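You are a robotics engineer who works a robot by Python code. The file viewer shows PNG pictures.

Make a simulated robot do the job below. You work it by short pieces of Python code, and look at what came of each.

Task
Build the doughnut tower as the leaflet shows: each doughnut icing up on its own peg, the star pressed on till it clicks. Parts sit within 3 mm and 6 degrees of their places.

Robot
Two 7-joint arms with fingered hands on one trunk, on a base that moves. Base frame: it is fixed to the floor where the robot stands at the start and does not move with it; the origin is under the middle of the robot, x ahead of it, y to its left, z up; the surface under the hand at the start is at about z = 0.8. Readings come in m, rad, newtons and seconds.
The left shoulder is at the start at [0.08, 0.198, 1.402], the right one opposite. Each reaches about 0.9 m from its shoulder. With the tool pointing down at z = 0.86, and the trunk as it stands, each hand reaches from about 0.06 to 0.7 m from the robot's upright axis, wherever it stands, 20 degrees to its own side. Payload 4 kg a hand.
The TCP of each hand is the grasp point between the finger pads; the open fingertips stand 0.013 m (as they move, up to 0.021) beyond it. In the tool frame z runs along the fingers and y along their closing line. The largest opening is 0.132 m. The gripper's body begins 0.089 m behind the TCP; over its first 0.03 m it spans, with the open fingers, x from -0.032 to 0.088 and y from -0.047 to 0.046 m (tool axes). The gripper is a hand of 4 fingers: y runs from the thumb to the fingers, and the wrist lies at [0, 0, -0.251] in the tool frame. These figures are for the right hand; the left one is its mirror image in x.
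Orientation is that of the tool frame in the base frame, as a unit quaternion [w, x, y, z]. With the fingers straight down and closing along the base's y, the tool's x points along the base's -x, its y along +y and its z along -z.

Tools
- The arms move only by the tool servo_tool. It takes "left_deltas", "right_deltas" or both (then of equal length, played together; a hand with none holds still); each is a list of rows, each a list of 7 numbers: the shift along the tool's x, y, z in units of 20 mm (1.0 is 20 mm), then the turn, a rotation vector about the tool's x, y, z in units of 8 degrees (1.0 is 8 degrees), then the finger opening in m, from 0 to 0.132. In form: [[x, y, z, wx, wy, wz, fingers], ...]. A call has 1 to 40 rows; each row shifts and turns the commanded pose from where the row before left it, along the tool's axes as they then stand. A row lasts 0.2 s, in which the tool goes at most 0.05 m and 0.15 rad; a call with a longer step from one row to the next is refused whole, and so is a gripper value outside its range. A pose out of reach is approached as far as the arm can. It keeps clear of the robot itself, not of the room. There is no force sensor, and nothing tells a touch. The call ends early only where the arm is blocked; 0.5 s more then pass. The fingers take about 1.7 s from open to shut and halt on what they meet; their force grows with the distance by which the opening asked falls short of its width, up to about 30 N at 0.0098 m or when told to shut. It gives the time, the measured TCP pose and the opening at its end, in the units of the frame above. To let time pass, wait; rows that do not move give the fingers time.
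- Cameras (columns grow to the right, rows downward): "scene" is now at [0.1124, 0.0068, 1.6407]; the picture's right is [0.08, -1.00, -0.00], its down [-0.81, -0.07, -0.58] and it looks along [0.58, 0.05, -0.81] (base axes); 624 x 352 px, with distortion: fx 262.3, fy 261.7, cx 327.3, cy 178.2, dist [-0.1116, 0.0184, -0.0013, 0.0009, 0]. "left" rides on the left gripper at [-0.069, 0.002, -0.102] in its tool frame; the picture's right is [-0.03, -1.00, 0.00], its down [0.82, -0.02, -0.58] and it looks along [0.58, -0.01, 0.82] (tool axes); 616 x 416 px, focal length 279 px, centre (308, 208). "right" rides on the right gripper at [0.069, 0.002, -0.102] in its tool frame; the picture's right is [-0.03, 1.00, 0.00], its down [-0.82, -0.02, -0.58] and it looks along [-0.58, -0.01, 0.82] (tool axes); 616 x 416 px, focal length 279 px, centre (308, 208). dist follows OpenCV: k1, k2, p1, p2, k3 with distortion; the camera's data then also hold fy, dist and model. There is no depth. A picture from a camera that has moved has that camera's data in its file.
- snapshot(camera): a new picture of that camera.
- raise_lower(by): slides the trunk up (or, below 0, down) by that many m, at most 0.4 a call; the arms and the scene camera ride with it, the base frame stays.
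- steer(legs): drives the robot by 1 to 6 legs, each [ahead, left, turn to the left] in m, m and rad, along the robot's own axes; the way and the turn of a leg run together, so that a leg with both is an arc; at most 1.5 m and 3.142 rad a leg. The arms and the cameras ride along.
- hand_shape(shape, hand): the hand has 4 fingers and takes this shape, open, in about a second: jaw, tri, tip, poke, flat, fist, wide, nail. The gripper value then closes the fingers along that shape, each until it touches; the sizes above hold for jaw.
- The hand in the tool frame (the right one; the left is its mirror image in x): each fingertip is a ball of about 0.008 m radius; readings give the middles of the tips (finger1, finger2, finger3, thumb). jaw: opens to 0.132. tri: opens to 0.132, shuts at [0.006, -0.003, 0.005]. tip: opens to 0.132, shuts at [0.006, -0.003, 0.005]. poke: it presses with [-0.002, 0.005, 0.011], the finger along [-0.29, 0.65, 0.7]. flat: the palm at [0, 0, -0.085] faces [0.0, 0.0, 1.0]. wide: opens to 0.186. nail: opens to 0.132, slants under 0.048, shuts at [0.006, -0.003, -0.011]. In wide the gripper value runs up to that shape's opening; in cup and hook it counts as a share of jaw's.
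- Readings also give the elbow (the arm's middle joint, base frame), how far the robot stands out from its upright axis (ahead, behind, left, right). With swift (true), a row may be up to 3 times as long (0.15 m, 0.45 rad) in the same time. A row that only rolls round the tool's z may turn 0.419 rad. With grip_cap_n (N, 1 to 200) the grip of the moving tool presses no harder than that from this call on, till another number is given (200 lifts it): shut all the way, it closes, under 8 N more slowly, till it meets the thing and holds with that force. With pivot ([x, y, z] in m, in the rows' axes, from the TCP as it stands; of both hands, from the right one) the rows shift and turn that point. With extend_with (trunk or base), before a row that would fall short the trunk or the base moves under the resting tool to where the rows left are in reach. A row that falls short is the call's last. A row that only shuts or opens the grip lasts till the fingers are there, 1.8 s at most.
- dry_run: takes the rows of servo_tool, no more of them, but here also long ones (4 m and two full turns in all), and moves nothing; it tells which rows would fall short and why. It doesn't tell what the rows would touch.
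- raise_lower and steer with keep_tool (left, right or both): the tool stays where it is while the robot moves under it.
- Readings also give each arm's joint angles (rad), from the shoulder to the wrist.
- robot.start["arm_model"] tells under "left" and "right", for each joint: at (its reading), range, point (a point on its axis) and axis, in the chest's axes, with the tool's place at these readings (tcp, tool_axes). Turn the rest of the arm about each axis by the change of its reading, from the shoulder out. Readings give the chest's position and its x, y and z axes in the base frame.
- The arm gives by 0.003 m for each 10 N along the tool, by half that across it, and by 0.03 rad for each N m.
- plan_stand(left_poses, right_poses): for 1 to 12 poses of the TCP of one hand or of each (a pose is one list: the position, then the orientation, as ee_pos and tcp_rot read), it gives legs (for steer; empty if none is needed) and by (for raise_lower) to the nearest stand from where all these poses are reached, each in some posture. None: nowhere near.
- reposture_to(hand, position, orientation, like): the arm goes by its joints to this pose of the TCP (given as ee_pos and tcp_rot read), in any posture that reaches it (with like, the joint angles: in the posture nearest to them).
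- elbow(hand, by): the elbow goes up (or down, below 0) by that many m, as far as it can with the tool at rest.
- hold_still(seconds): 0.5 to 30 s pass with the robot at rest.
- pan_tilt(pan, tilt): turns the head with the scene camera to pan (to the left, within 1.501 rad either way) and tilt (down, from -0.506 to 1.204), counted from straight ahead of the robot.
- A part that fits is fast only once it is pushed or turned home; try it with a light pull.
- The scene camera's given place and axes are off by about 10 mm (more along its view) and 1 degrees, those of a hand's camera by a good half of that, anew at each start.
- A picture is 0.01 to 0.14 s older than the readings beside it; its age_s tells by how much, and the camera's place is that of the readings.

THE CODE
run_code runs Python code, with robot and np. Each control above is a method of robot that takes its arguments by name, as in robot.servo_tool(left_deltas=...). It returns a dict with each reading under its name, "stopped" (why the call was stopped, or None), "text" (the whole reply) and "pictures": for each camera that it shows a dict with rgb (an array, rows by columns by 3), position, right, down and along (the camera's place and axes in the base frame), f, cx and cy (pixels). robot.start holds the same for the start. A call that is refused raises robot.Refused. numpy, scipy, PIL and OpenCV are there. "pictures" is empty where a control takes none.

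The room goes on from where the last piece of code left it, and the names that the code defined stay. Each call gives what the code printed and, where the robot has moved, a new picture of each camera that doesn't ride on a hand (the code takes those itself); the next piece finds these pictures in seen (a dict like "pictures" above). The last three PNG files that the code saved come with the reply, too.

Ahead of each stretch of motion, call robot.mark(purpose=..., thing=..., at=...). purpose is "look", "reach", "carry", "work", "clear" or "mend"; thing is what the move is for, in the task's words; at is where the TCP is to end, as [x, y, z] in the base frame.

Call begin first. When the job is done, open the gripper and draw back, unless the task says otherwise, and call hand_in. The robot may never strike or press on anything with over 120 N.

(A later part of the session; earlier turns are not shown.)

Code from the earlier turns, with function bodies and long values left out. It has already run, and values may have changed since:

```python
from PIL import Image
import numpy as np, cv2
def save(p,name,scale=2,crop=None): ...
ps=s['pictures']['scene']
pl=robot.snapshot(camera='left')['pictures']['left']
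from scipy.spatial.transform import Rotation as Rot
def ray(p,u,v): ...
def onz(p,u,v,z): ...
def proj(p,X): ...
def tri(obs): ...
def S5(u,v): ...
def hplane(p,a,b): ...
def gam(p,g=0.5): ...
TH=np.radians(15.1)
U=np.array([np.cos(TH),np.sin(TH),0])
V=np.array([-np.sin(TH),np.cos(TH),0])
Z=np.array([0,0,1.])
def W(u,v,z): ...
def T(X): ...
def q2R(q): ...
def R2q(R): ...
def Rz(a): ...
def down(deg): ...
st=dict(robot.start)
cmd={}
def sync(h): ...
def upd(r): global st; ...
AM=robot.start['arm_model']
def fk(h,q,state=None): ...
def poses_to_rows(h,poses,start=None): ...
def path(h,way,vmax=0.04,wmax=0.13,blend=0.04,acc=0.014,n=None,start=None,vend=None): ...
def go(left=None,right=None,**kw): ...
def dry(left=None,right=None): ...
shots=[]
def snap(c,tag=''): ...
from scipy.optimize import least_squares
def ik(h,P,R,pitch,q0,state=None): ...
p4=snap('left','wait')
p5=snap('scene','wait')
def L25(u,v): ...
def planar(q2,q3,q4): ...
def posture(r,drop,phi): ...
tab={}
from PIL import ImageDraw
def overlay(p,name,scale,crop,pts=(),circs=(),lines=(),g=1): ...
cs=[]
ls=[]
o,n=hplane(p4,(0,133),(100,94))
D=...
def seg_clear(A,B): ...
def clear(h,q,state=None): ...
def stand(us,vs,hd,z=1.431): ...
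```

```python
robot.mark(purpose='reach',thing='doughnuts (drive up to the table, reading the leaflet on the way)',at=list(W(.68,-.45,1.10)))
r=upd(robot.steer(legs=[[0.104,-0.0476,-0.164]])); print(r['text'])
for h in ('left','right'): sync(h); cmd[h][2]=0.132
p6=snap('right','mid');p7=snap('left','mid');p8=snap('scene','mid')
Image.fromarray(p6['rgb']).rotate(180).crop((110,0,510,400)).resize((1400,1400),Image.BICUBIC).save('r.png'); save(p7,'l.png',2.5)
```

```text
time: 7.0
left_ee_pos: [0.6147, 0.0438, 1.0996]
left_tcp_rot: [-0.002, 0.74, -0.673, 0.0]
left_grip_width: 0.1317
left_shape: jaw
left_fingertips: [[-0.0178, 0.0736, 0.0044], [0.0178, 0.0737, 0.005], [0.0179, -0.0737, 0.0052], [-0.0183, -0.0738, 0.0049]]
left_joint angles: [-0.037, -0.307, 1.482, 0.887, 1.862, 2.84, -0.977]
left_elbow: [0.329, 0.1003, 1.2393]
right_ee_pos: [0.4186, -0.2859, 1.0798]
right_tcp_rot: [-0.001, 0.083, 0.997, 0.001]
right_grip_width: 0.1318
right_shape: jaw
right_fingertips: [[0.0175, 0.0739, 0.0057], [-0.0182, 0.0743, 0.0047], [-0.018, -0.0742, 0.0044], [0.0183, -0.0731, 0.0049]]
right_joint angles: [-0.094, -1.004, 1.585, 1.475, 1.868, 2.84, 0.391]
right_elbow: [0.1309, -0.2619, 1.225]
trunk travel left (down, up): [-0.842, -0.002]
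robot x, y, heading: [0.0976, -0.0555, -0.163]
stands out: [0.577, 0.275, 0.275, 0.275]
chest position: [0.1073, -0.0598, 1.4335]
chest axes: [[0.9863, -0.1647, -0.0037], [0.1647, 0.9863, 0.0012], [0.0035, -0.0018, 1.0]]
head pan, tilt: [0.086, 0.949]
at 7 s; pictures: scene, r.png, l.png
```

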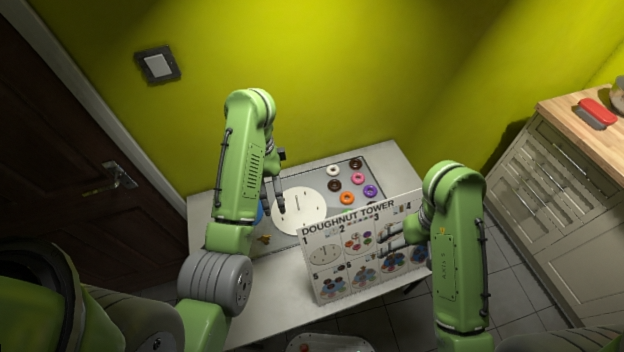

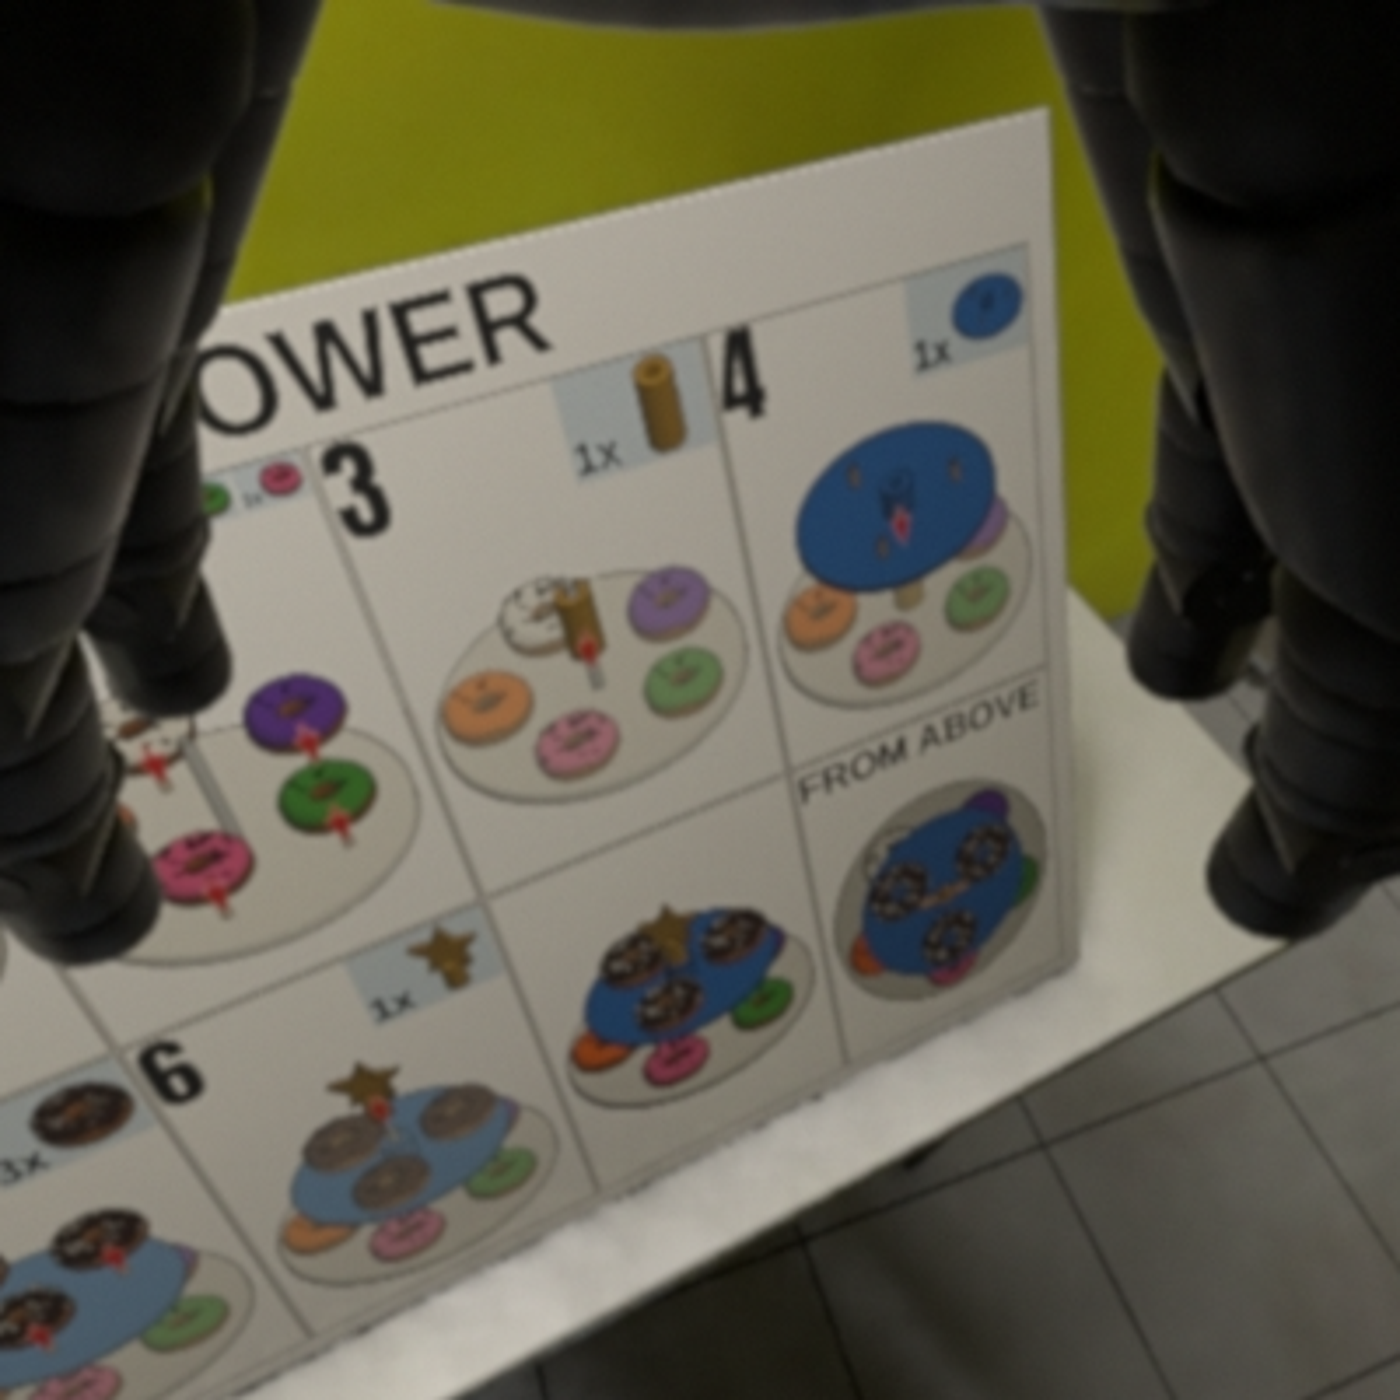

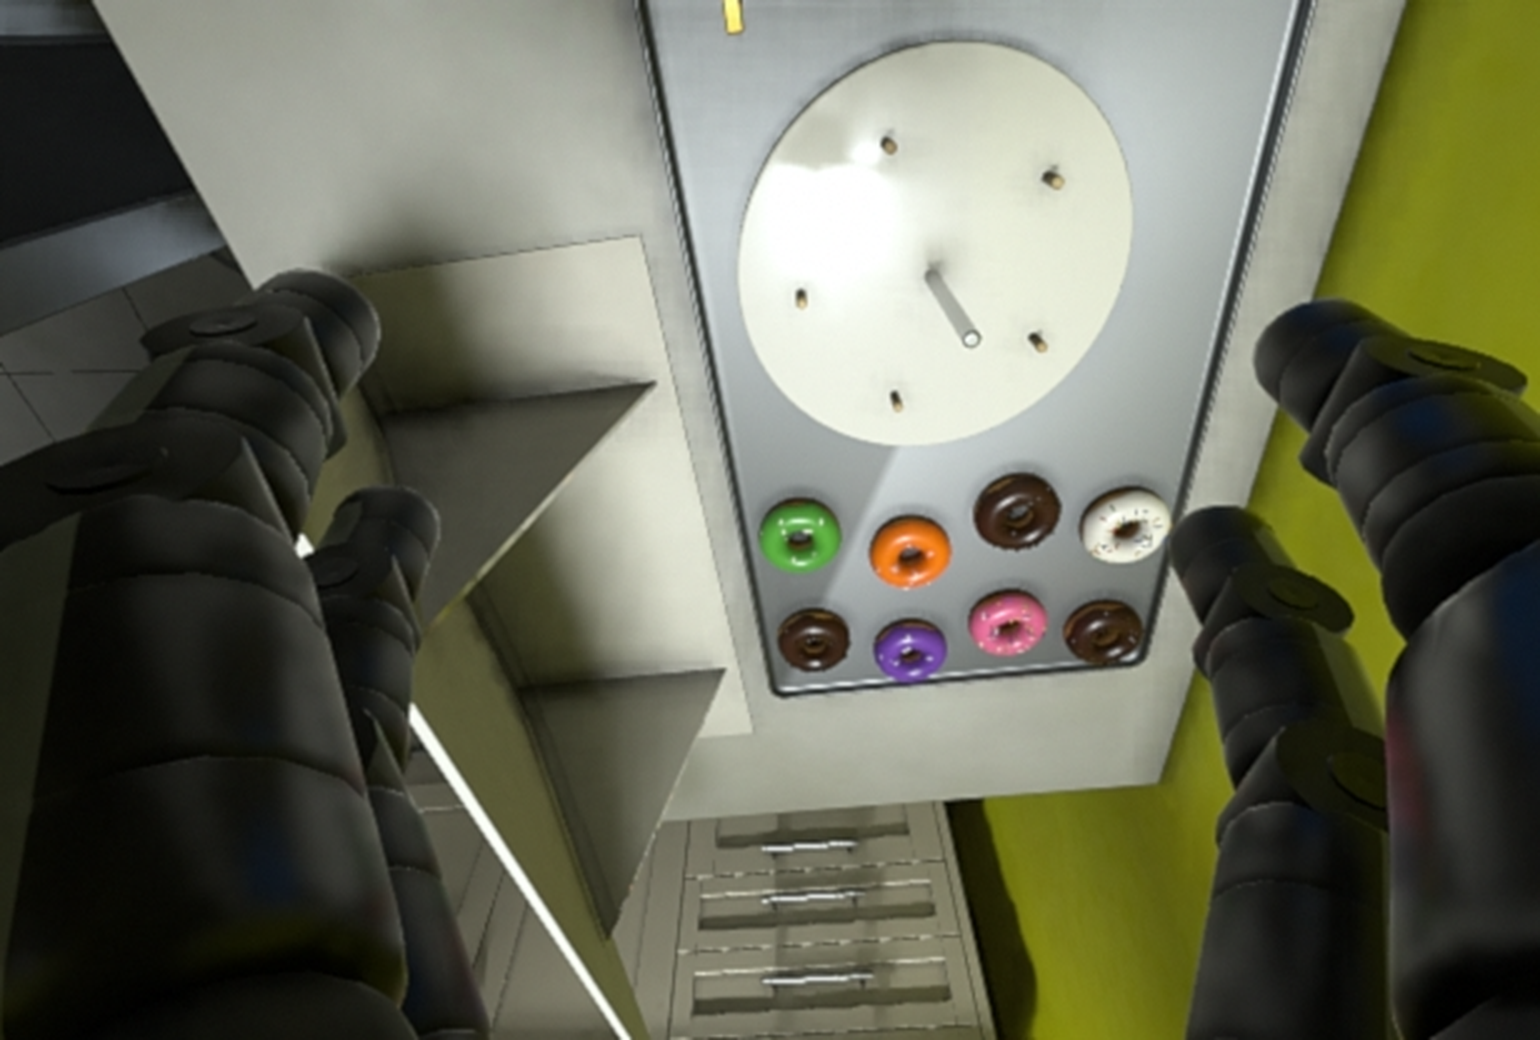

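```python
def R6(x,y): return (616-(110+x/3.5)-0.5,416-y/3.5-0.5)
# panel 8 corners + others, leaflet coordinates (cell width 1, height hh)
hh=1.35
src=np.array([R6(308,447),R6(705,336),R6(1028,243),R6(482,899),R6(784,773),R6(1045,665),R6(599,1194),R6(847,1068),R6(1060,955),R6(124,1049),R6(311,1335)],np.float32)
# metric rectification through the leaflet plane
a=W(.332,0,.795);b=W(.483,0,1.062);e2=(b-a)/np.linalg.norm(b-a);e1=-V;nn=np.cross(e1,e2)
def onleaf(p,uv):
    o,d=ray(p,*uv);X=o+d*((a-o)@nn)/(d@nn);return (X-a)@e1,(X-a)@e2
print(np.array([onleaf(p6,s) for s in src]))
cw=0.1;ch=0.125
m=np.array([onleaf(p6,s) for s in src]);cw=np.mean([m[2,0]-m[0,0],m[5,0]-m[3,0],m[8,0]-m[6,0]])/2;ch=np.mean([m[0,1]-m[6,1],m[1,1]-m[7,1],m[2,1]-m[8,1]])/2;print(cw,ch)
grid=np.array([(2,0),(3,0),(4,0),(2,1),(3,1),(4,1),(2,2),(3,2),(4,2),(1,1),(1,2)],float)
k=700
dst=(grid-[2,1])*[k,k*ch/cw]
H,_=cv2.findHomography(src,dst.astype(np.float32));print(np.abs(cv2.perspectiveTransform(src[None],H)[0]-dst).max())
imgs=np.mean([robot.snapshot(camera='right')['pictures']['right']['rgb'].astype(float) for _ in range(6)],0)
out=cv2.warpPerspective(imgs,H,(2*k,int(k*ch/cw)),flags=cv2.INTER_CUBIC)
out=out+1.2*(out-cv2.GaussianBlur(out,(0,0),10))
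Image.fromarray(np.clip(out*1.5,0,255).astype(np.uint8)).save('r.png')
H2=np.array([[1,0,0],[0,1,k*ch/cw],[0,0,1]])@H
out=cv2.warpPerspective(imgs,H2,(2*k,int(k*ch/cw)),flags=cv2.INTER_CUBIC)
Image.fromarray(np.clip(out*1.5,0,255).astype(np.uint8)).save('r2.png')
```

```text
[[0.3556 0.2776]
 [0.4565 0.2767]
 [0.5577 0.2765]
 [0.3538 0.1466]
 [0.4534 0.1458]
 [0.5552 0.1446]
 [0.353  0.0144]
 [0.4541 0.0128]
 [0.5543 0.0137]
 [0.255  0.1473]
 [0.2531 0.0183]]
0.10078765637725251 0.13164061396606122
8.696357775795263
at 7 s; pictures: r.png, r2.png
```

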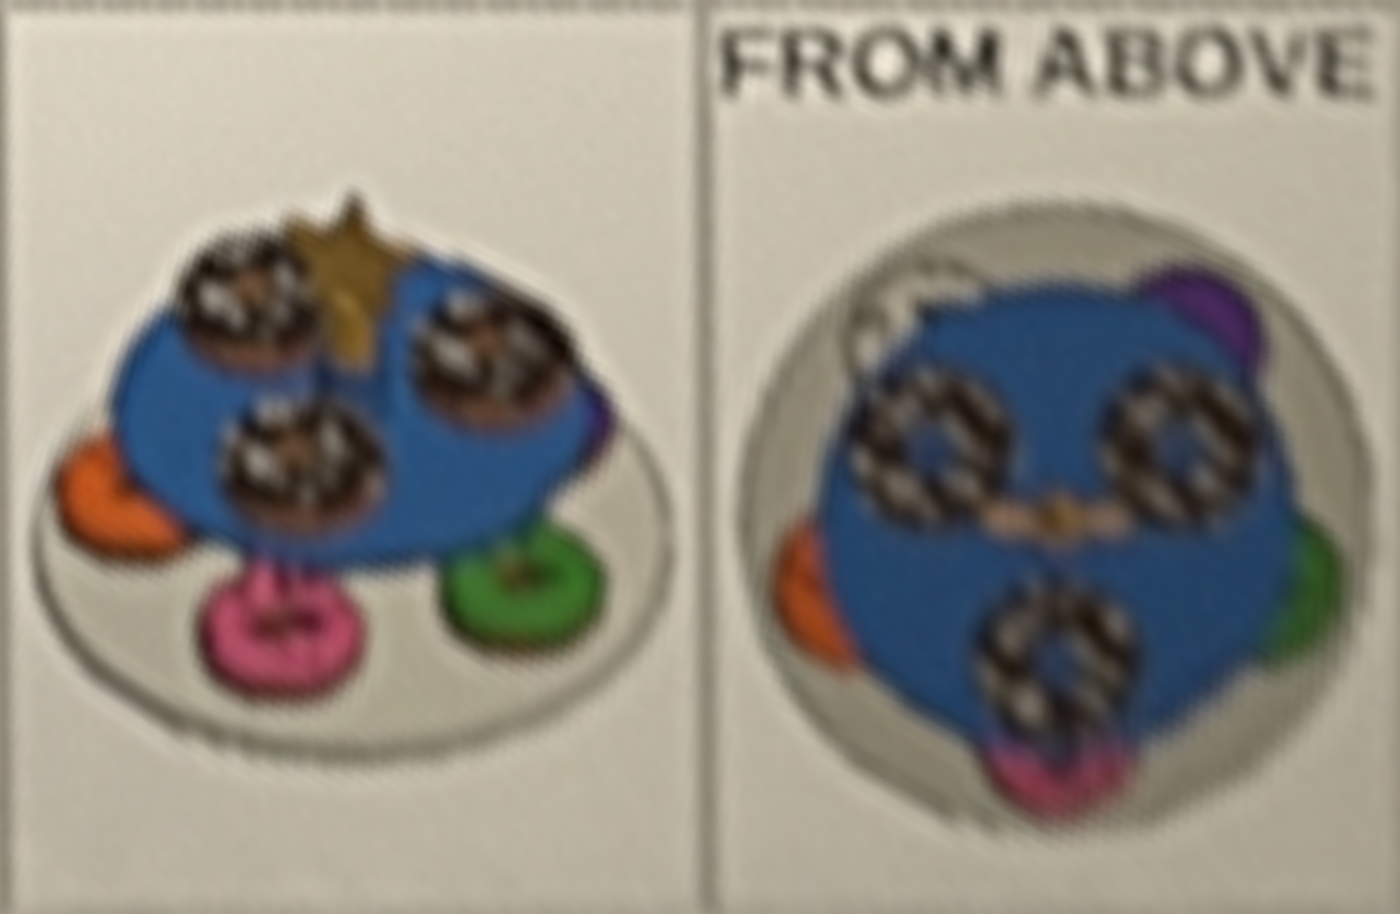

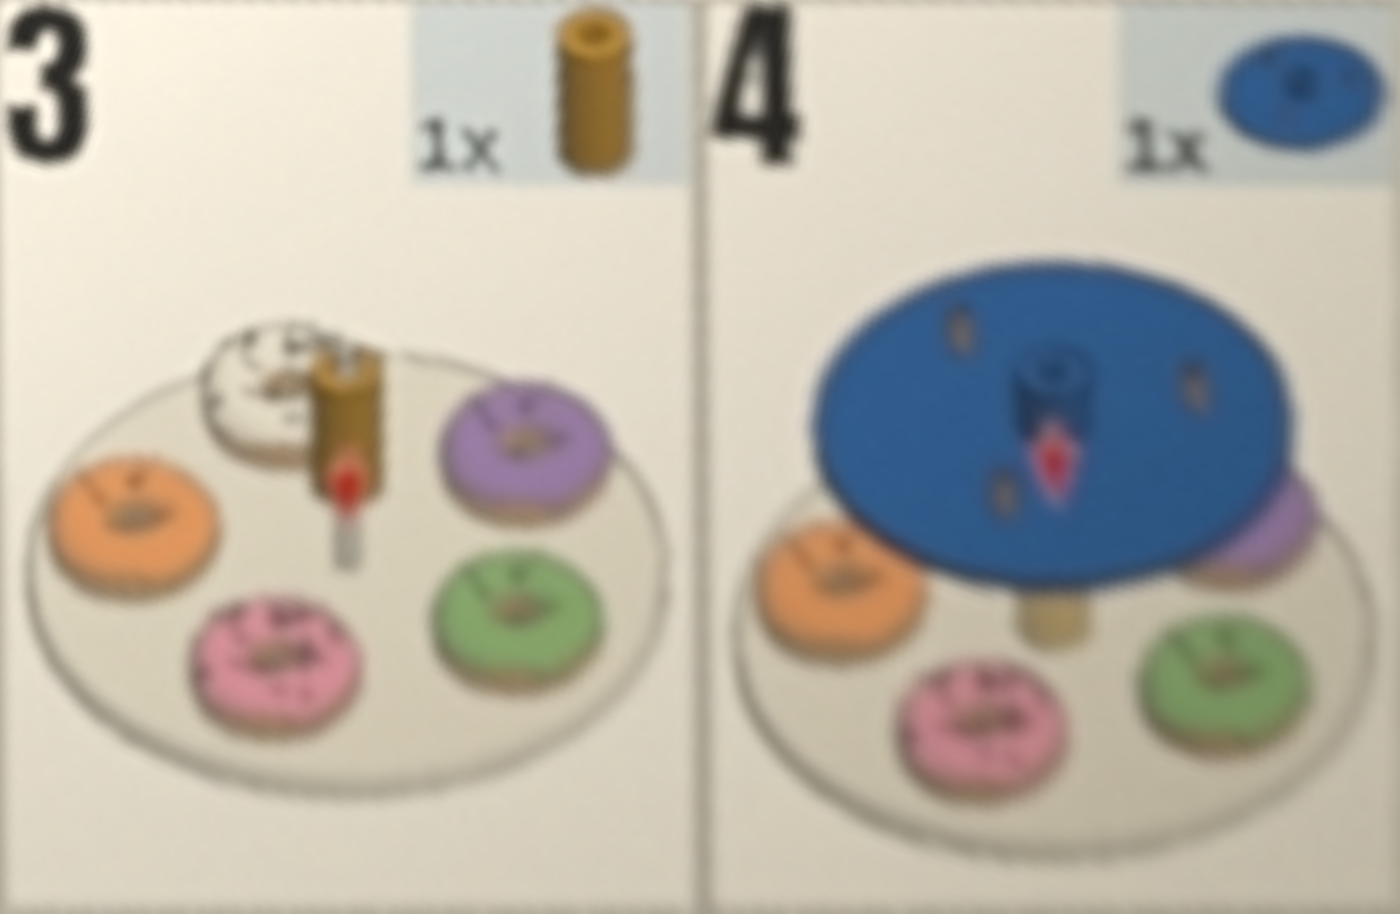

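```python
def snapavg(c,tag='',n=4):
    p=snap(c,tag);ims=[p['rgb'].astype(float)]+[robot.snapshot(camera=c)['pictures'][c]['rgb'].astype(float) for _ in range(n-1)]
    p['rgb']=np.mean(ims,0).round().astype(np.uint8);return p
print('wall',T(onz(ps,492,196,0)),T(onz(ps,503,194,0)),T(onz(ps,146,251,0)),T(onz(ps,90,258,0)))
r=upd(robot.steer(legs=[[0.193,-0.0884,-0.3055]])); print(r['text'])
for h in ('left','right'): sync(h); cmd[h][2]=0.132
print(T(st['left_ee_pos']),T(st['right_ee_pos']),T(st['chest position']))
p9=snapavg('left','stand');p10=snap('scene','stand')
save(p9,'l.png',2.5)
```

```text
wall [ 0.8728 -1.4394  0.    ] [ 0.8717 -1.5402 -0.    ] [ 0.8816  1.0886 -0.    ] [0.8832 1.506  0.    ]
time: 9.4
left_ee_pos: [0.7779, -0.2576, 1.1007]
left_tcp_rot: [0.003, -0.631, 0.776, -0.001]
left_grip_width: 0.1317
left_shape: jaw
left_fingertips: [[-0.0178, 0.0736, 0.0044], [0.0178, 0.0737, 0.005], [0.0179, -0.0737, 0.0052], [-0.0183, -0.0738, 0.0049]]
left_joint angles: [-0.037, -0.305, 1.48, 0.887, 1.864, 2.84, -0.977]
left_elbow: [0.5244, -0.1193, 1.2415]
right_ee_pos: [0.4941, -0.5125, 1.0797]
right_tcp_rot: [-0.002, 0.233, 0.973, 0.001]
right_grip_width: 0.1318
right_shape: jaw
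right_fingertips: [[0.0175, 0.0739, 0.0057], [-0.0182, 0.0743, 0.0047], [-0.018, -0.0742, 0.0044], [0.0183, -0.0731, 0.0049]]
right_joint angles: [-0.094, -1.0, 1.585, 1.471, 1.868, 2.84, 0.391]
right_elbow: [0.2236, -0.4071, 1.2208]
trunk travel left (down, up): [-0.842, -0.002]
robot x, y, heading: [0.2629, -0.1981, -0.467]
stands out: [0.576, 0.275, 0.276, 0.275]
chest position: [0.2618, -0.2028, 1.4335]
chest axes: [[0.8922, -0.4516, -0.0028], [0.4516, 0.8922, 0.0008], [0.0022, -0.002, 1.0]]
head pan, tilt: [0.086, 0.949]
[ 0.6839 -0.4514  1.1007] [ 0.3435 -0.6235  1.0797] [ 0.1999 -0.264   1.4335]
at 9 s; pictures: scene, l.png
```

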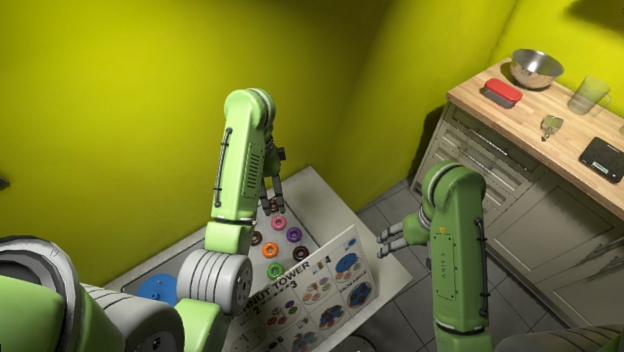

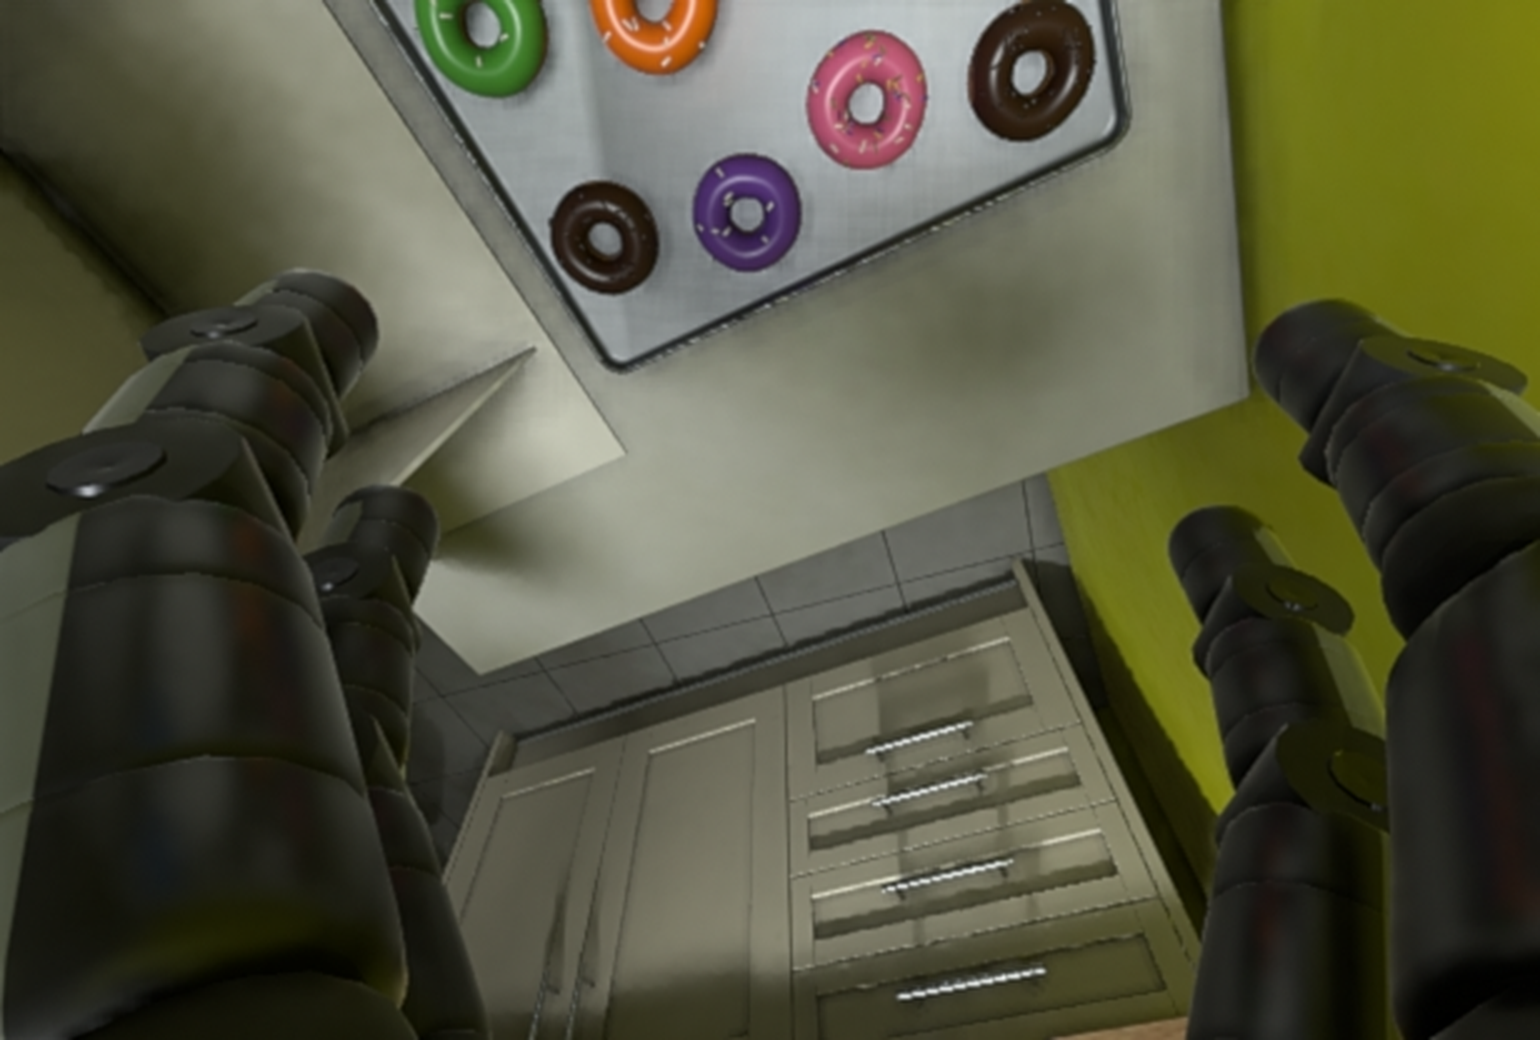

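```python
for p in (pl,p4,p7,p9):
    s=p['st'];R=q2R(s['left_tcp_rot']);P=np.array(s['left_ee_pos'])
    print(R.T@(p['position']-P),R.T@p['right'],R.T@p['down'],R.T@p['along'])
p=p9;s=p['st'];R=q2R(s['left_tcp_rot']);P=np.array(s['left_ee_pos'])
cs=[]
for t in s['left_fingertips']:
    X=P+R@np.array(t);n=X-p['position'];cs.append((X,.008,n/np.linalg.norm(n)))
overlay(p,'l.png',7,(50,90,200,260),circs=cs,g=.55);overlay(p,'l2.png',7,(450,100,600,270),circs=cs,g=.55)
```

```text
[-0.0668  0.0004 -0.1038] [-0.0272 -0.9997  0.0017] [ 0.8169 -0.0233 -0.5764] [ 0.5763 -0.0143  0.8171]
[-0.069   0.003  -0.1023] [-0.0265 -0.9996 -0.001 ] [ 0.8166 -0.021  -0.577 ] [ 0.5768 -0.0161  0.8167]
[-0.0676  0.0036 -0.1023] [-0.0274 -0.9996  0.0007] [ 0.8164 -0.0229 -0.577 ] [ 0.5769 -0.0153  0.8167]
[-0.069   0.0025 -0.1019] [-0.0238 -0.9998  0.002 ] [ 0.8147 -0.0205 -0.5796] [ 0.5794 -0.0122  0.8149]
at 9 s; pictures: l.png, l2.png
```

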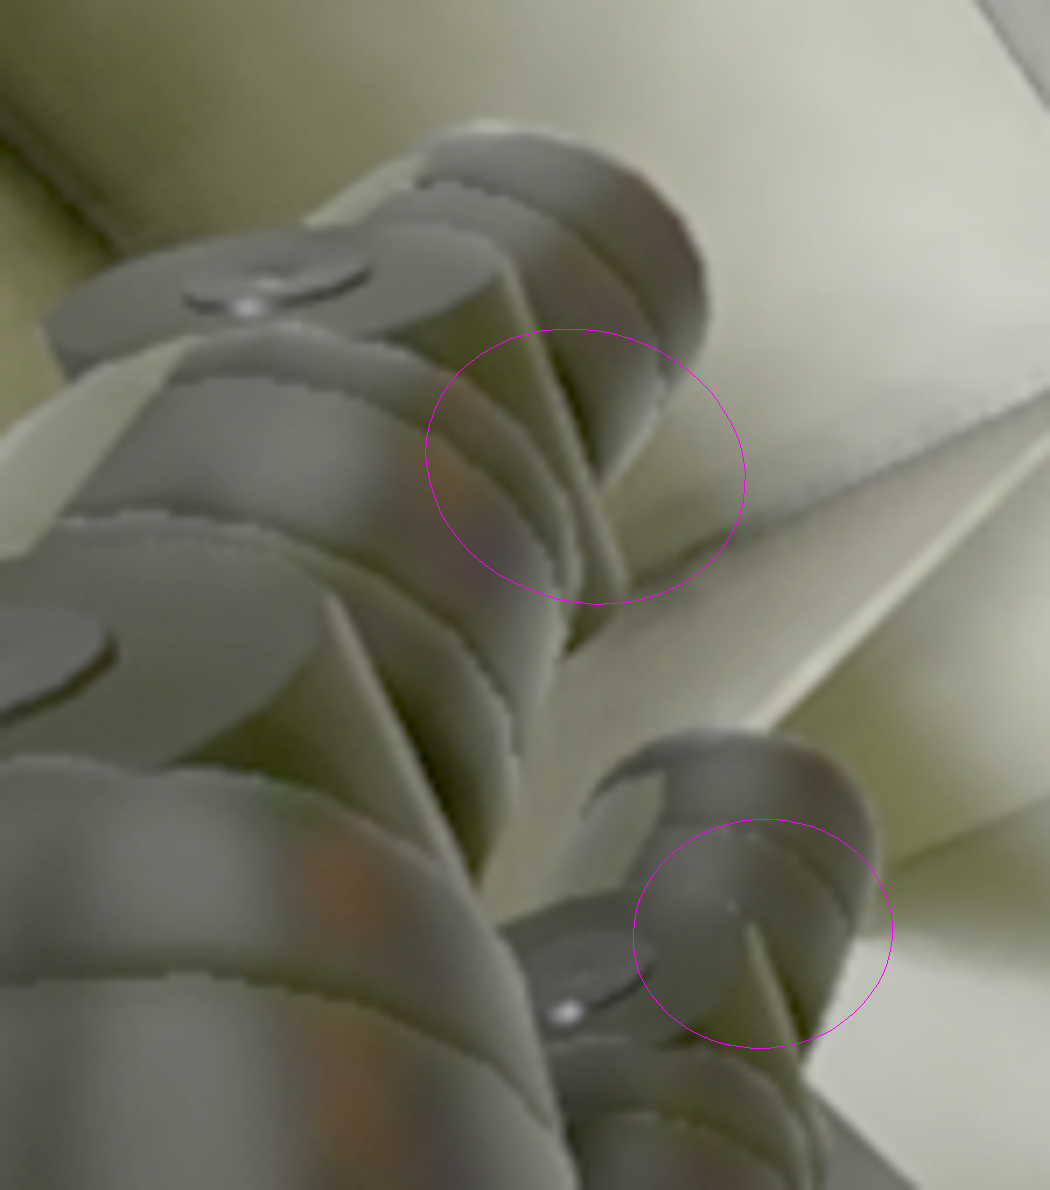

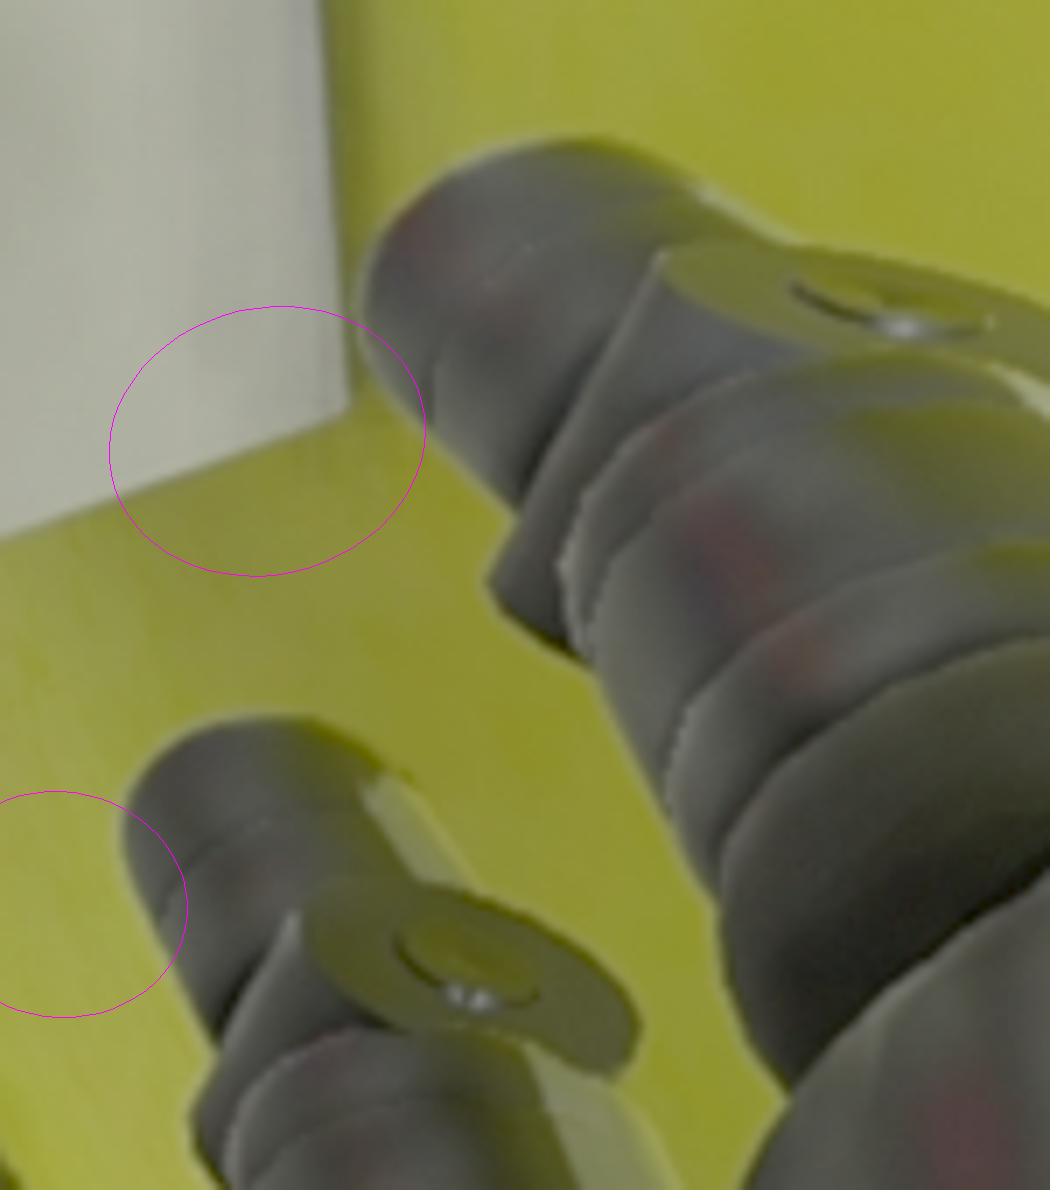

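```python
from scipy.ndimage import map_coordinates, gaussian_filter
import scipy.linalg as sla
def rv(w): return Rot.from_rotvec(w).as_matrix()
MT0=np.array([-0.0686,0.0024,-0.1023]);_M=np.array([[-0.0262,-0.9997,0.0011],[0.8162,-0.0219,-0.5775],[0.5773,-0.0145,0.8164]]).T
_u,_,_v=np.linalg.svd(_M);MR0=_u@_v
PAR={'mount':np.zeros(6),'f':np.zeros(1)};PRI={'mount':(np.zeros(6),np.array([.008,.008,.008,.015,.015,.015])),'f':(np.zeros(1),np.array([0.3]))}
BL={}
def addpar(k,v,s): PAR[k]=np.array(v,float);PRI[k]=(np.array(v,float),np.ones(len(v))*np.array(s,float))
def reg(p,stand='s2'):
    s=p['st'];Rc=np.array([p['right'],p['down'],p['along']]).T;a,_,b=np.linalg.svd(Rc);Rc=a@b
    R1=Rc@MR0.T;P1=p['position']-R1@MT0;R2=q2R(s['left_tcp_rot']);P2=np.array(s['left_ee_pos'])
    p['P1'],p['R1'],p['P2'],p['R2']=P1,R1,P2,R2
    p['P0']=(P1+P2)/2;p['R0']=R1@rv(Rot.from_matrix(R1.T@R2).as_rotvec()/2);p['k']='shot%d'%p['id']
    addpar(p['k'],np.zeros(6),[.0006]*3+[.0015]*3 if stand=='s2' else [.002,.002,.0007,.0015,.0015,.003])
    p['img']=np.stack([gaussian_filter(np.sqrt(p['rgb'][...,i].astype(float)*255),0.5) for i in range(3)],-1)
    return p
def toolpose(p,Q=None):
    d=(Q or PAR)[p['k']];return p['P0']+d[:3],rv(d[3:])@p['R0']
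def cam(p,Q=None):
    Q=Q or PAR;P,R=toolpose(p,Q);m=Q['mount'];Rc=R@MR0@rv(m[3:])
    return {'position':P+R@(MT0+m[:3]),'right':Rc[:,0],'down':Rc[:,1],'along':Rc[:,2],'f':278.6+Q['f'][0],'cx':307.5,'cy':207.5,'rgb':p['rgb']}
def E(t): return np.outer(np.cos(t),U)+np.outer(np.sin(t),V)
def Wv(a): return W(a[0],a[1],a[2])
# contour models: return keys, fun(Q)->3D points, outward 3D normals
def m_torus(p,k,inner=False,n=72,shape='tor',ctr=None,keys=None,tr=None):
    c=cam(p);t=np.linspace(0,2*np.pi,n,endpoint=False) if tr is None else np.radians(np.linspace(*tr,n));e=E(t)
    ctr=ctr or (lambda Q:Wv(Q[k]))
    def f(Q,ph): R_,ra,rz=Q[shape];nn=np.hypot(ra*np.cos(ph),rz*np.sin(ph));return ctr(Q)+e*(R_+ra*ra*np.cos(ph)/nn)[:,None]+np.outer(rz*rz*np.sin(ph)/nn,Z)
    ph=np.zeros(n)+(np.pi if inner else 0)
    for _ in range(4):
        v=f(PAR,ph)-c['position'];ph=np.arctan(-(v*e).sum(1)/v[:,2])+(np.pi if inner else 0)
    return (keys or [k])+[shape],(lambda Q:f(Q,ph)),e*np.cos(ph)[:,None]+np.outer(np.sin(ph),Z)
def m_circle(p,keys,cr,n=60,tr=None):
    t=np.linspace(0,2*np.pi,n,endpoint=False) if tr is None else np.radians(np.linspace(*tr,n));e=E(t)
    def f(Q): c,r=cr(Q);return c+r*e
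    return keys,f,e
def m_side(p,keys,cr,z0,z1,n=10):
    c0,_=cr(PAR);v=c0-cam(p)['position'];D_=np.hypot(v[0],v[1]);v=np.r_[v[:2],0]/D_;s=np.cross(Z,v);a=cr(PAR)[1]/D_
    e=np.r_[np.tile(s*np.sqrt(1-a*a)-v*a,(n,1)),np.tile(-s*np.sqrt(1-a*a)-v*a,(n,1))];zz=np.tile(np.linspace(z0,z1,n),2)
    def f(Q): c,r=cr(Q);return c+r*e+np.outer(zz,Z)
    return keys,f,e
def m_tip(p,tip,a0,a1,n=20):
    c=cam(p);P,R=toolpose(p);X=P+R@tip;v=X-c['position'];d=np.linalg.norm(v);v/=d
    a=c['right']-v*(v@c['right']);a/=np.linalg.norm(a);b=np.cross(v,a);t=np.radians(np.linspace(a0,a1,n));s=PAR['tipr'][0]/d
    e=((np.outer(np.cos(t),a)+np.outer(np.sin(t),b))*np.sqrt(1-s*s)-v*s)@R
    def f(Q): P,R=toolpose(p,Q);return P+(tip+Q['tipr'][0]*e)@R.T
    return ['tipr'],f,e@R.T
def edges(p,name,model,win=3,thr=4,sig=0.6,keep=None,pol=0):
    keys,f,N=model;c=cam(p);X=f(PAR);uv=proj(c,X);n2=proj(c,X+N*1e-4)-uv
    # image normal: perpendicular to the contour's tangent
    v=X-c['position'];tt=np.cross(N,v) if abs((N*v).sum(1)/np.linalg.norm(v,axis=1)).max()<0.05 else np.cross(N,Z)
    t2=proj(c,X+tt/np.linalg.norm(tt,axis=1)[:,None]*1e-4)-uv;nn=np.c_[t2[:,1],-t2[:,0]];nn/=np.linalg.norm(nn,axis=1)[:,None];nn*=np.sign((nn*n2).sum(1))[:,None]
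    s=np.arange(-win-1,win+1.01,.25);pts=uv[:,None]+s[None,:,None]*nn[:,None]
    ok=(pts[...,0].min(1)>1)&(pts[...,0].max(1)<614)&(pts[...,1].min(1)>1)&(pts[...,1].max(1)<414)
    pr_=np.stack([map_coordinates(p['img'][...,i],[pts[...,1],pts[...,0]],order=3,mode='nearest') for i in range(3)],-1)
    dd=pr_[:,4:]-pr_[:,:-4];g=np.linalg.norm(dd,axis=2)/np.sqrt(3);ss=s[2:-2]
    if pol: g=g*(np.sign(dd.sum(2))==pol)
    pk=np.zeros_like(g,bool);pk[:,1:-1]=(g[:,1:-1]>=g[:,2:])&(g[:,1:-1]>g[:,:-2])
    sc=g*pk*np.exp(-.5*(ss/(win*.7))**2);i=np.clip(sc.argmax(1),1,len(ss)-2);r=np.arange(len(i))
    a,b,d=g[r,i-1],g[r,i],g[r,i+1];off=ss[i]+.25*np.clip(.5*(a-d)/(a-2*b+d-1e-9),-1,1)
    ok&=(sc.max(1)>0)&(b>thr)
    if keep is not None: ok&=keep(uv)
    meas=uv+off[:,None]*nn
    if ok.sum()<3: BL.pop((p['id'],name),None);return 0
    BL[(p['id'],name)]=dict(keys=list(dict.fromkeys(['mount','f',p['k']]+keys)),fun=lambda Q:((proj(cam(p,Q),f(Q))-meas)*nn).sum(1)[ok],sig=sig,meas=meas[ok],model=f)
    return ok.sum()
def point(p,name,uv,sig=0.5,f=None,keys=None):
    f=f or (lambda Q:Wv(Q[name]));uv=np.array(uv,float)
    BL[(p['id'],name)]=dict(keys=list(dict.fromkeys(['mount','f',p['k']]+(keys or [name]))),fun=lambda Q:proj(cam(p,Q),f(Q))[0]-uv,sig=sig,meas=uv[None],model=lambda Q:np.atleast_2d(f(Q)))
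COV={}
def solve(it=4,free=None,verbose=False):
    ks=[k for k in PAR if free is None or k in free];ix={};n=0
    for k in ks: ix[k]=np.arange(n,n+len(PAR[k]));n+=len(PAR[k])
    for _ in range(it):
        H=np.zeros((n,n));g=np.zeros(n)
        for k in ks: w=1/PRI[k][1]**2;H[ix[k],ix[k]]+=w;g[ix[k]]+=w*(PAR[k]-PRI[k][0])
        for b in BL.values():
            kk=[k for k in b['keys'] if k in ix]
            if not kk: continue
            r=b['fun'](PAR);J=[]
            for k in kk:
                for j in range(len(PAR[k])):
                    Q=dict(PAR);Q[k]=PAR[k].copy();Q[k][j]+=1e-6;J.append((b['fun'](Q)-r)/1e-6)
            J=np.array(J).T;w=1/b['sig']**2/(1+(r/max(0.5,b.get('c',0),1.5*np.median(abs(r))))**2);I=np.concatenate([ix[k] for k in kk])
            H[np.ix_(I,I)]+=J.T@(J*w[:,None]);g[I]+=J.T@(w*r)
        d=-np.linalg.solve(H,g)
        for k in ks: PAR[k]=PAR[k]+d[ix[k]]
    C=np.linalg.inv(H)
    for k in ks: COV[k]=np.sqrt(np.diag(C)[ix[k]])
def rep(*ks):
    for k in ks: print(k,(PAR[k]*1000).round(1),'+-',(COV.get(k,0*PAR[k])*1000).round(1))
def res(p=None):
    print({(i,n):(len(b['meas']),round(float(np.median(abs(b['fun'](PAR)))),2)) for (i,n),b in BL.items() if p is None or i==p['id']})
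def show(p,name,scale=2.5,crop=(0,0,616,416),g=.75,**kw):
    c=cam(p);overlay(c,name,scale,crop,g=g,**kw);im=Image.open(name);d=ImageDraw.Draw(im)
    f=lambda uv:((uv[0]+.5-crop[0])*scale,(uv[1]+.5-crop[1])*scale)
    for (i,n),b in BL.items():
        if i!=p['id']:continue
        for uv in proj(c,b['model'](PAR)): x,y=f(uv);d.ellipse([x-1.5,y-1.5,x+1.5,y+1.5],fill='cyan')
        for uv in b['meas']: x,y=f(uv);d.ellipse([x-1,y-1,x+1,y+1],fill='red')
    im.save(name)
reg(p4,'s0');reg(p7,'s1');reg(p9)
man={'tableFR':{p4['id']:(1086,899),p7['id']:(1160,783),p9['id']:(1249,399)},'tableNR':{p4['id']:(561,890),p9['id']:(481,675)},'footFL':{p4['id']:(779,483),p7['id']:(639,236)},'footFR':{p4['id']:(762,832),p7['id']:(752,732),p9['id']:(626,453)},
'gus1':{p4['id']:(759,580),p7['id']:(656,382)},'gus2':{p4['id']:(753,784),p7['id']:(726,669),p9['id']:(536,347)},'ptop':{p4['id']:(1040,642),p7['id']:(971,339)},
'purple':{p4['id']:(913,789),p7['id']:(910,650),p9['id']:(747,212)},'pink':{p4['id']:(996,778),p7['id']:(1008,623),p9['id']:(867,100)},'brown1':{p4['id']:(1068,791),p7['id']:(1103,632),p9['id']:(1031,70)},'brown3':{p4['id']:(837,774),p7['id']:(815,640),p9['id']:(605,237)},
'green':{p4['id']:(848,702),p7['id']:(800,535),p9['id']:(482,22)},'orange':{p4['id']:(932,721),p7['id']:(910,552)},'brown2':{p4['id']:(1021,704),p7['id']:(1018,511)},'white':{p4['id']:(1102,722),p7['id']:(1125,525)}}
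for k,o in man.items():
    X,_=tri([(shots[i],*L25(*uv)) for i,uv in o.items()]);addpar(k,T(X),0.1)
    for i,uv in o.items(): point(shots[i],k,L25(*uv),0.7)
tipc={0:((50+545/7,90+262/7),(-0.018,0.0738,0.005)),1:((50+742/7,90+842/7),(0.018,0.0738,0.005)),2:((450+258/7,100+830/7),(0.018,-0.0738,0.005)),3:((450+535/7,100+280/7),(-0.018,-0.0738,0.005))}
for i,(uv,t) in tipc.items():
    point(p9,'tip%d'%i,np.array(uv)-.5,2.0,f=lambda Q,t=np.array(t):toolpose(p9,Q)[0]+toolpose(p9,Q)[1]@t,keys=['mount'])
solve(8);rep('mount',*man);res()
```

```text
mount [13.3  6.3  7.5 -0.8  1.4 -4.9] +- [0.8 1.6 0.7 5.3 8.9 6.2]
tableFR [ 892.6 -696.7  796.7] +- [5.2 4.7 6.2]
tableNR [ 297.4 -693.6  795.7] +- [3.8 4.2 6.5]
footFL [ 523.4 -142.8  801.5] +- [2.8 2.6 4.6]
footFR [ 520.8 -562.4  800.4] +- [2.9 2.5 4.4]
gus1 [ 512.7 -226.2  802.4] +- [2.9 3.5 5.3]
gus2 [ 511.7 -478.3  802. ] +- [2.8 2.1 3.9]
ptop [ 675.6 -181.8  906.5] +- [2.2 2.5 3.6]
purple [ 658.3 -462.3  816. ] +- [2.8 1.8 3.3]
pink [ 730.6 -442.1  817.3] +- [2.9 1.7 3.2]
brown1 [ 802.9 -463.3  815.3] +- [3.2 1.8 3.6]
brown3 [ 586.6 -441.8  815.8] +- [2.7 1.8 3.3]
green [ 587.1 -342.   816.8] +- [2.7 1.9 2.8]
orange [ 660.6 -368.   814.4] +- [3.1 5.7 6.2]
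brown2 [ 731.4 -342.9  815.4] +- [3.8 5.7 6.6]
white [ 803.  -363.1  816.6] +- [4.8 6.  6.9]
{(4, 'tableFR'): (1, 0.42), (7, 'tableFR'): (1, 0.35), (9, 'tableFR'): (1, 0.31), (4, 'tableNR'): (1, 0.15), (9, 'tableNR'): (1, 0.11), (4, 'footFL'): (1, 0.16), (7, 'footFL'): (1, 0.13), (4, 'footFR'): (1, 0.14), (7, 'footFR'): (1, 0.18), (9, 'footFR'): (1, 0.03), (4, 'gus1'): (1, 0.29), (7, 'gus1'): (1, 0.2), (4, 'gus2'): (1, 0.18), (7, 'gus2'): (1, 0.02), (9, 'gus2'): (1, 0.09), (4, 'ptop'): (1, 0.09), (7, 'ptop'): (1, 0.07), (4, 'purple'): (1, 0.01), (7, 'purple'): (1, 0.04), (9, 'purple'): (1, 0.03), (4, 'pink'): (1, 0.09), (7, 'pink'): (1, 0.11), (9, 'pink'): (1, 0.06), (4, 'brown1'): (1, 0.13), (7, 'brown1'): (1, 0.26), (9, 'brown1'): (1, 0.16), (4, 'brown3'): (1, 0.07), (7, 'brown3'): (1, 0.17), (9, 'brown3'): (1, 0.1), (4, 'green'): (1, 0.13), (7, 'green'): (1, 0.15), (9, 'green'): (1, 0.02), (4, 'orange'): (1, 0.05), (7, 'orange'): (1, 0.05), (4, 'brown2'): (1, 0.37), (7, 'brown2'): (1, 0.2), (4, 'white'): (1, 0.06), (7, 'white'): (1, 0.05), (9, 'tip0'): (1, 0.67), (9, 'tip1'): (1, 0.81), (9, 'tip2'): (1, 0.68), (9, 'tip3'): (1, 0.76)}
at 9 s; pictures: none, as the robot has not moved
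```

```python
DN=['purple','pink','brown1','brown3','green','orange','brown2','white']
for key in [k for k in BL if k[1] in DN or k[1].startswith('tip')]: del BL[key]
addpar('tor',[.0175,.0095,.0095],.003);addpar('tipr',[.008],.0005);addpar('dz',[.813],.02)
for k in DN: addpar(k,PAR[k][:2],.05)
dctr=lambda k:(lambda Q:W(Q[k][0],Q[k][1],Q['dz'][0]))
def fit_dn(p,k,win=3,inner=False,**kw):
    edges(p,k,m_torus(p,k,ctr=dctr(k),keys=[k,'dz']),win,sig=1.2,**kw)
    if inner: edges(p,k+'_in',m_torus(p,k,True,24,ctr=dctr(k),keys=[k,'dz']),win,sig=1.2,**kw)
TIPS=[((-0.018,0.0738,0.005),(-110,20)),((0.018,0.0738,0.005),(-130,10)),((0.018,-0.0738,0.005),(-190,-50)),((-0.018,-0.0738,0.005),(-200,-70))]
def fit_tips(p,win=3):
    for i,(t,a) in enumerate(TIPS): edges(p,'tip%d'%i,m_tip(p,np.array(t),*a),win,thr=3,sig=2.0)
# base: u,v,z(top),R, peg circle radius, peg angle, peg height, peg radius, post height, post radius
addpar('base',[.6756,-.1818,.809,.102,.069,np.radians(185),.018,.003,.097,.0035],[.02,.02,.02,.02,.02,.5,.02,.002,.03,.002])
def peg(i,Q=None,top=0): b=(Q or PAR)['base'];a=b[5]+i*2*np.pi/5;return W(b[0]+b[4]*np.cos(a),b[1]+b[4]*np.sin(a),b[2]+top*b[6])
def post(Q=None,top=0): b=(Q or PAR)['base'];return W(b[0],b[1],b[2]+top*b[8])
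c7=cam(p7)
for uv in [(802,303),(897,406),(1042,347),(1058,183),(891,149)]: print(T(onz(c7,*L25(*uv),.826)))
for i,(a,b) in enumerate(zip([(801,303),(897,407),(1042,347),(1058,183),(891,149)],[(900,557),(953,630),(1071,607),(1107,512),(995,476)])):
    for p,uv in ((p7,a),(p4,b)): point(p,'peg%d'%i,L25(*uv),1.0,f=lambda Q,i=i:peg(i,Q,1),keys=['base'])
for p,uv,uv2 in ((p7,(971,339),(933,275)),(p4,(1040,642),(999,548))):
    del BL[(p['id'],'ptop')];point(p,'posttop',L25(*uv),1.0,f=lambda Q:post(Q,1),keys=['base']);point(p,'postbot',L25(*uv2),1.0,f=lambda Q:post(Q,0),keys=['base'])
solve(4,free=['base'])
def fit_base(p,win=3,**kw):
    edges(p,'plate',m_circle(p,['base'],lambda Q:(post(Q),Q['base'][3]),90),win,sig=1.0,pol=-1,**kw)
for w in (4,3,2):
    for p in (p4,p7,p9):
        for k in DN: fit_dn(p,k,w,inner=(p is p9))
    for p in (p4,p7): fit_base(p,w)
    fit_tips(p9,w+1);fit_tips(p4,w+1)
    solve(3)
rep('mount','tor','tipr','dz','base',*DN);res()
show(p9,'l.png',5,(160,0,460,150));show(p7,'l2.png',5,(280,0,500,290))
```

```text
[ 0.6058 -0.1827  0.826 ]
[ 0.6538 -0.2499  0.826 ]
[ 0.7341 -0.225   0.826 ]
[ 0.7346 -0.1419  0.826 ]
[ 0.6553 -0.1162  0.826 ]
mount [12.7  5.9  9.1 -1.5 -0.6 -1.3] +- [0.3 0.4 0.5 2.2 2.5 1.3]
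tor [18.   9.7 12.5] +- [0.1 0.1 0.2]
tipr [8.] +- [0.2]
dz [814.] +- [1.6]
base [ 676.6 -181.6  813.2  103.5   70.2 3131.    15.7    3.    91.6    3.5] +- [1.  1.2 1.9 0.5 0.6 7.5 1.1 2.  1.6 2. ]
purple [ 658.1 -463.3] +- [1. 1.]
pink [ 730.5 -443.9] +- [1.1 1. ]
brown1 [ 802.4 -464.4] +- [1.3 1.1]
brown3 [ 586.1 -442.5] +- [1. 1.]
green [ 587.1 -342.7] +- [1.  0.9]
orange [ 660.4 -367.1] +- [0.9 0.9]
brown2 [ 731.2 -344. ] +- [1.1 0.9]
white [ 803.5 -365.2] +- [1.3 1. ]
{(4, 'tableFR'): (1, 0.36), (7, 'tableFR'): (1, 0.38), (9, 'tableFR'): (1, 0.35), (4, 'tableNR'): (1, 0.12), (9, 'tableNR'): (1, 0.09), (4, 'footFL'): (1, 0.2), (7, 'footFL'): (1, 0.15), (4, 'footFR'): (1, 0.06), (7, 'footFR'): (1, 0.23), (9, 'footFR'): (1, 0.1), (4, 'gus1'): (1, 0.24), (7, 'gus1'): (1, 0.18), (4, 'gus2'): (1, 0.2), (7, 'gus2'): (1, 0.12), (9, 'gus2'): (1, 0.2), (7, 'peg0'): (1, 0.21), (4, 'peg0'): (1, 0.2), (7, 'peg1'): (1, 0.21), (4, 'peg1'): (1, 0.41), (7, 'peg2'): (1, 0.26), (4, 'peg2'): (1, 0.4), (7, 'peg3'): (1, 0.16), (4, 'peg3'): (1, 0.07), (7, 'peg4'): (1, 0.37), (4, 'peg4'): (1, 0.48), (7, 'posttop'): (1, 0.21), (7, 'postbot'): (1, 0.7), (4, 'posttop'): (1, 0.04), (4, 'postbot'): (1, 0.58), (4, 'purple'): (72, 0.16), (4, 'pink'): (72, 0.16), (4, 'brown1'): (72, 0.29), (4, 'brown3'): (72, 0.21), (4, 'green'): (72, 0.19), (4, 'orange'): (72, 0.22), (4, 'brown2'): (72, 0.25), (4, 'white'): (72, 0.13), (7, 'purple'): (72, 0.14), (7, 'pink'): (72, 0.3), (7, 'brown1'): (72, 0.27), (7, 'brown3'): (72, 0.13), (7, 'green'): (72, 0.1), (7, 'orange'): (72, 0.16), (7, 'brown2'): (72, 0.19), (7, 'white'): (72, 0.28), (9, 'purple'): (72, 0.12), (9, 'purple_in'): (24, 0.13), (9, 'pink'): (72, 0.28), (9, 'pink_in'): (24, 0.25), (9, 'brown1'): (59, 0.21), (9, 'brown1_in'): (24, 0.21), (9, 'brown3'):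 (72, 0.28), (9, 'brown3_in'): (24, 0.23), (9, 'green'): (42, 0.18), (9, 'green_in'): (18, 0.26), (9, 'orange'): (35, 0.21), (9, 'orange_in'): (10, 0.24), (4, 'plate'): (90, 0.19), (7, 'plate'): (90, 0.11), (9, 'tip0'): (20, 0.53), (9, 'tip1'): (20, 0.21), (9, 'tip2'): (20, 0.21), (9, 'tip3'): (20, 0.46), (4, 'tip0'): (20, 0.21), (4, 'tip1'): (20, 0.56), (4, 'tip2'): (20, 0.21), (4, 'tip3'): (20, 0.42)}
at 9 s; pictures: l.png, l2.png
```

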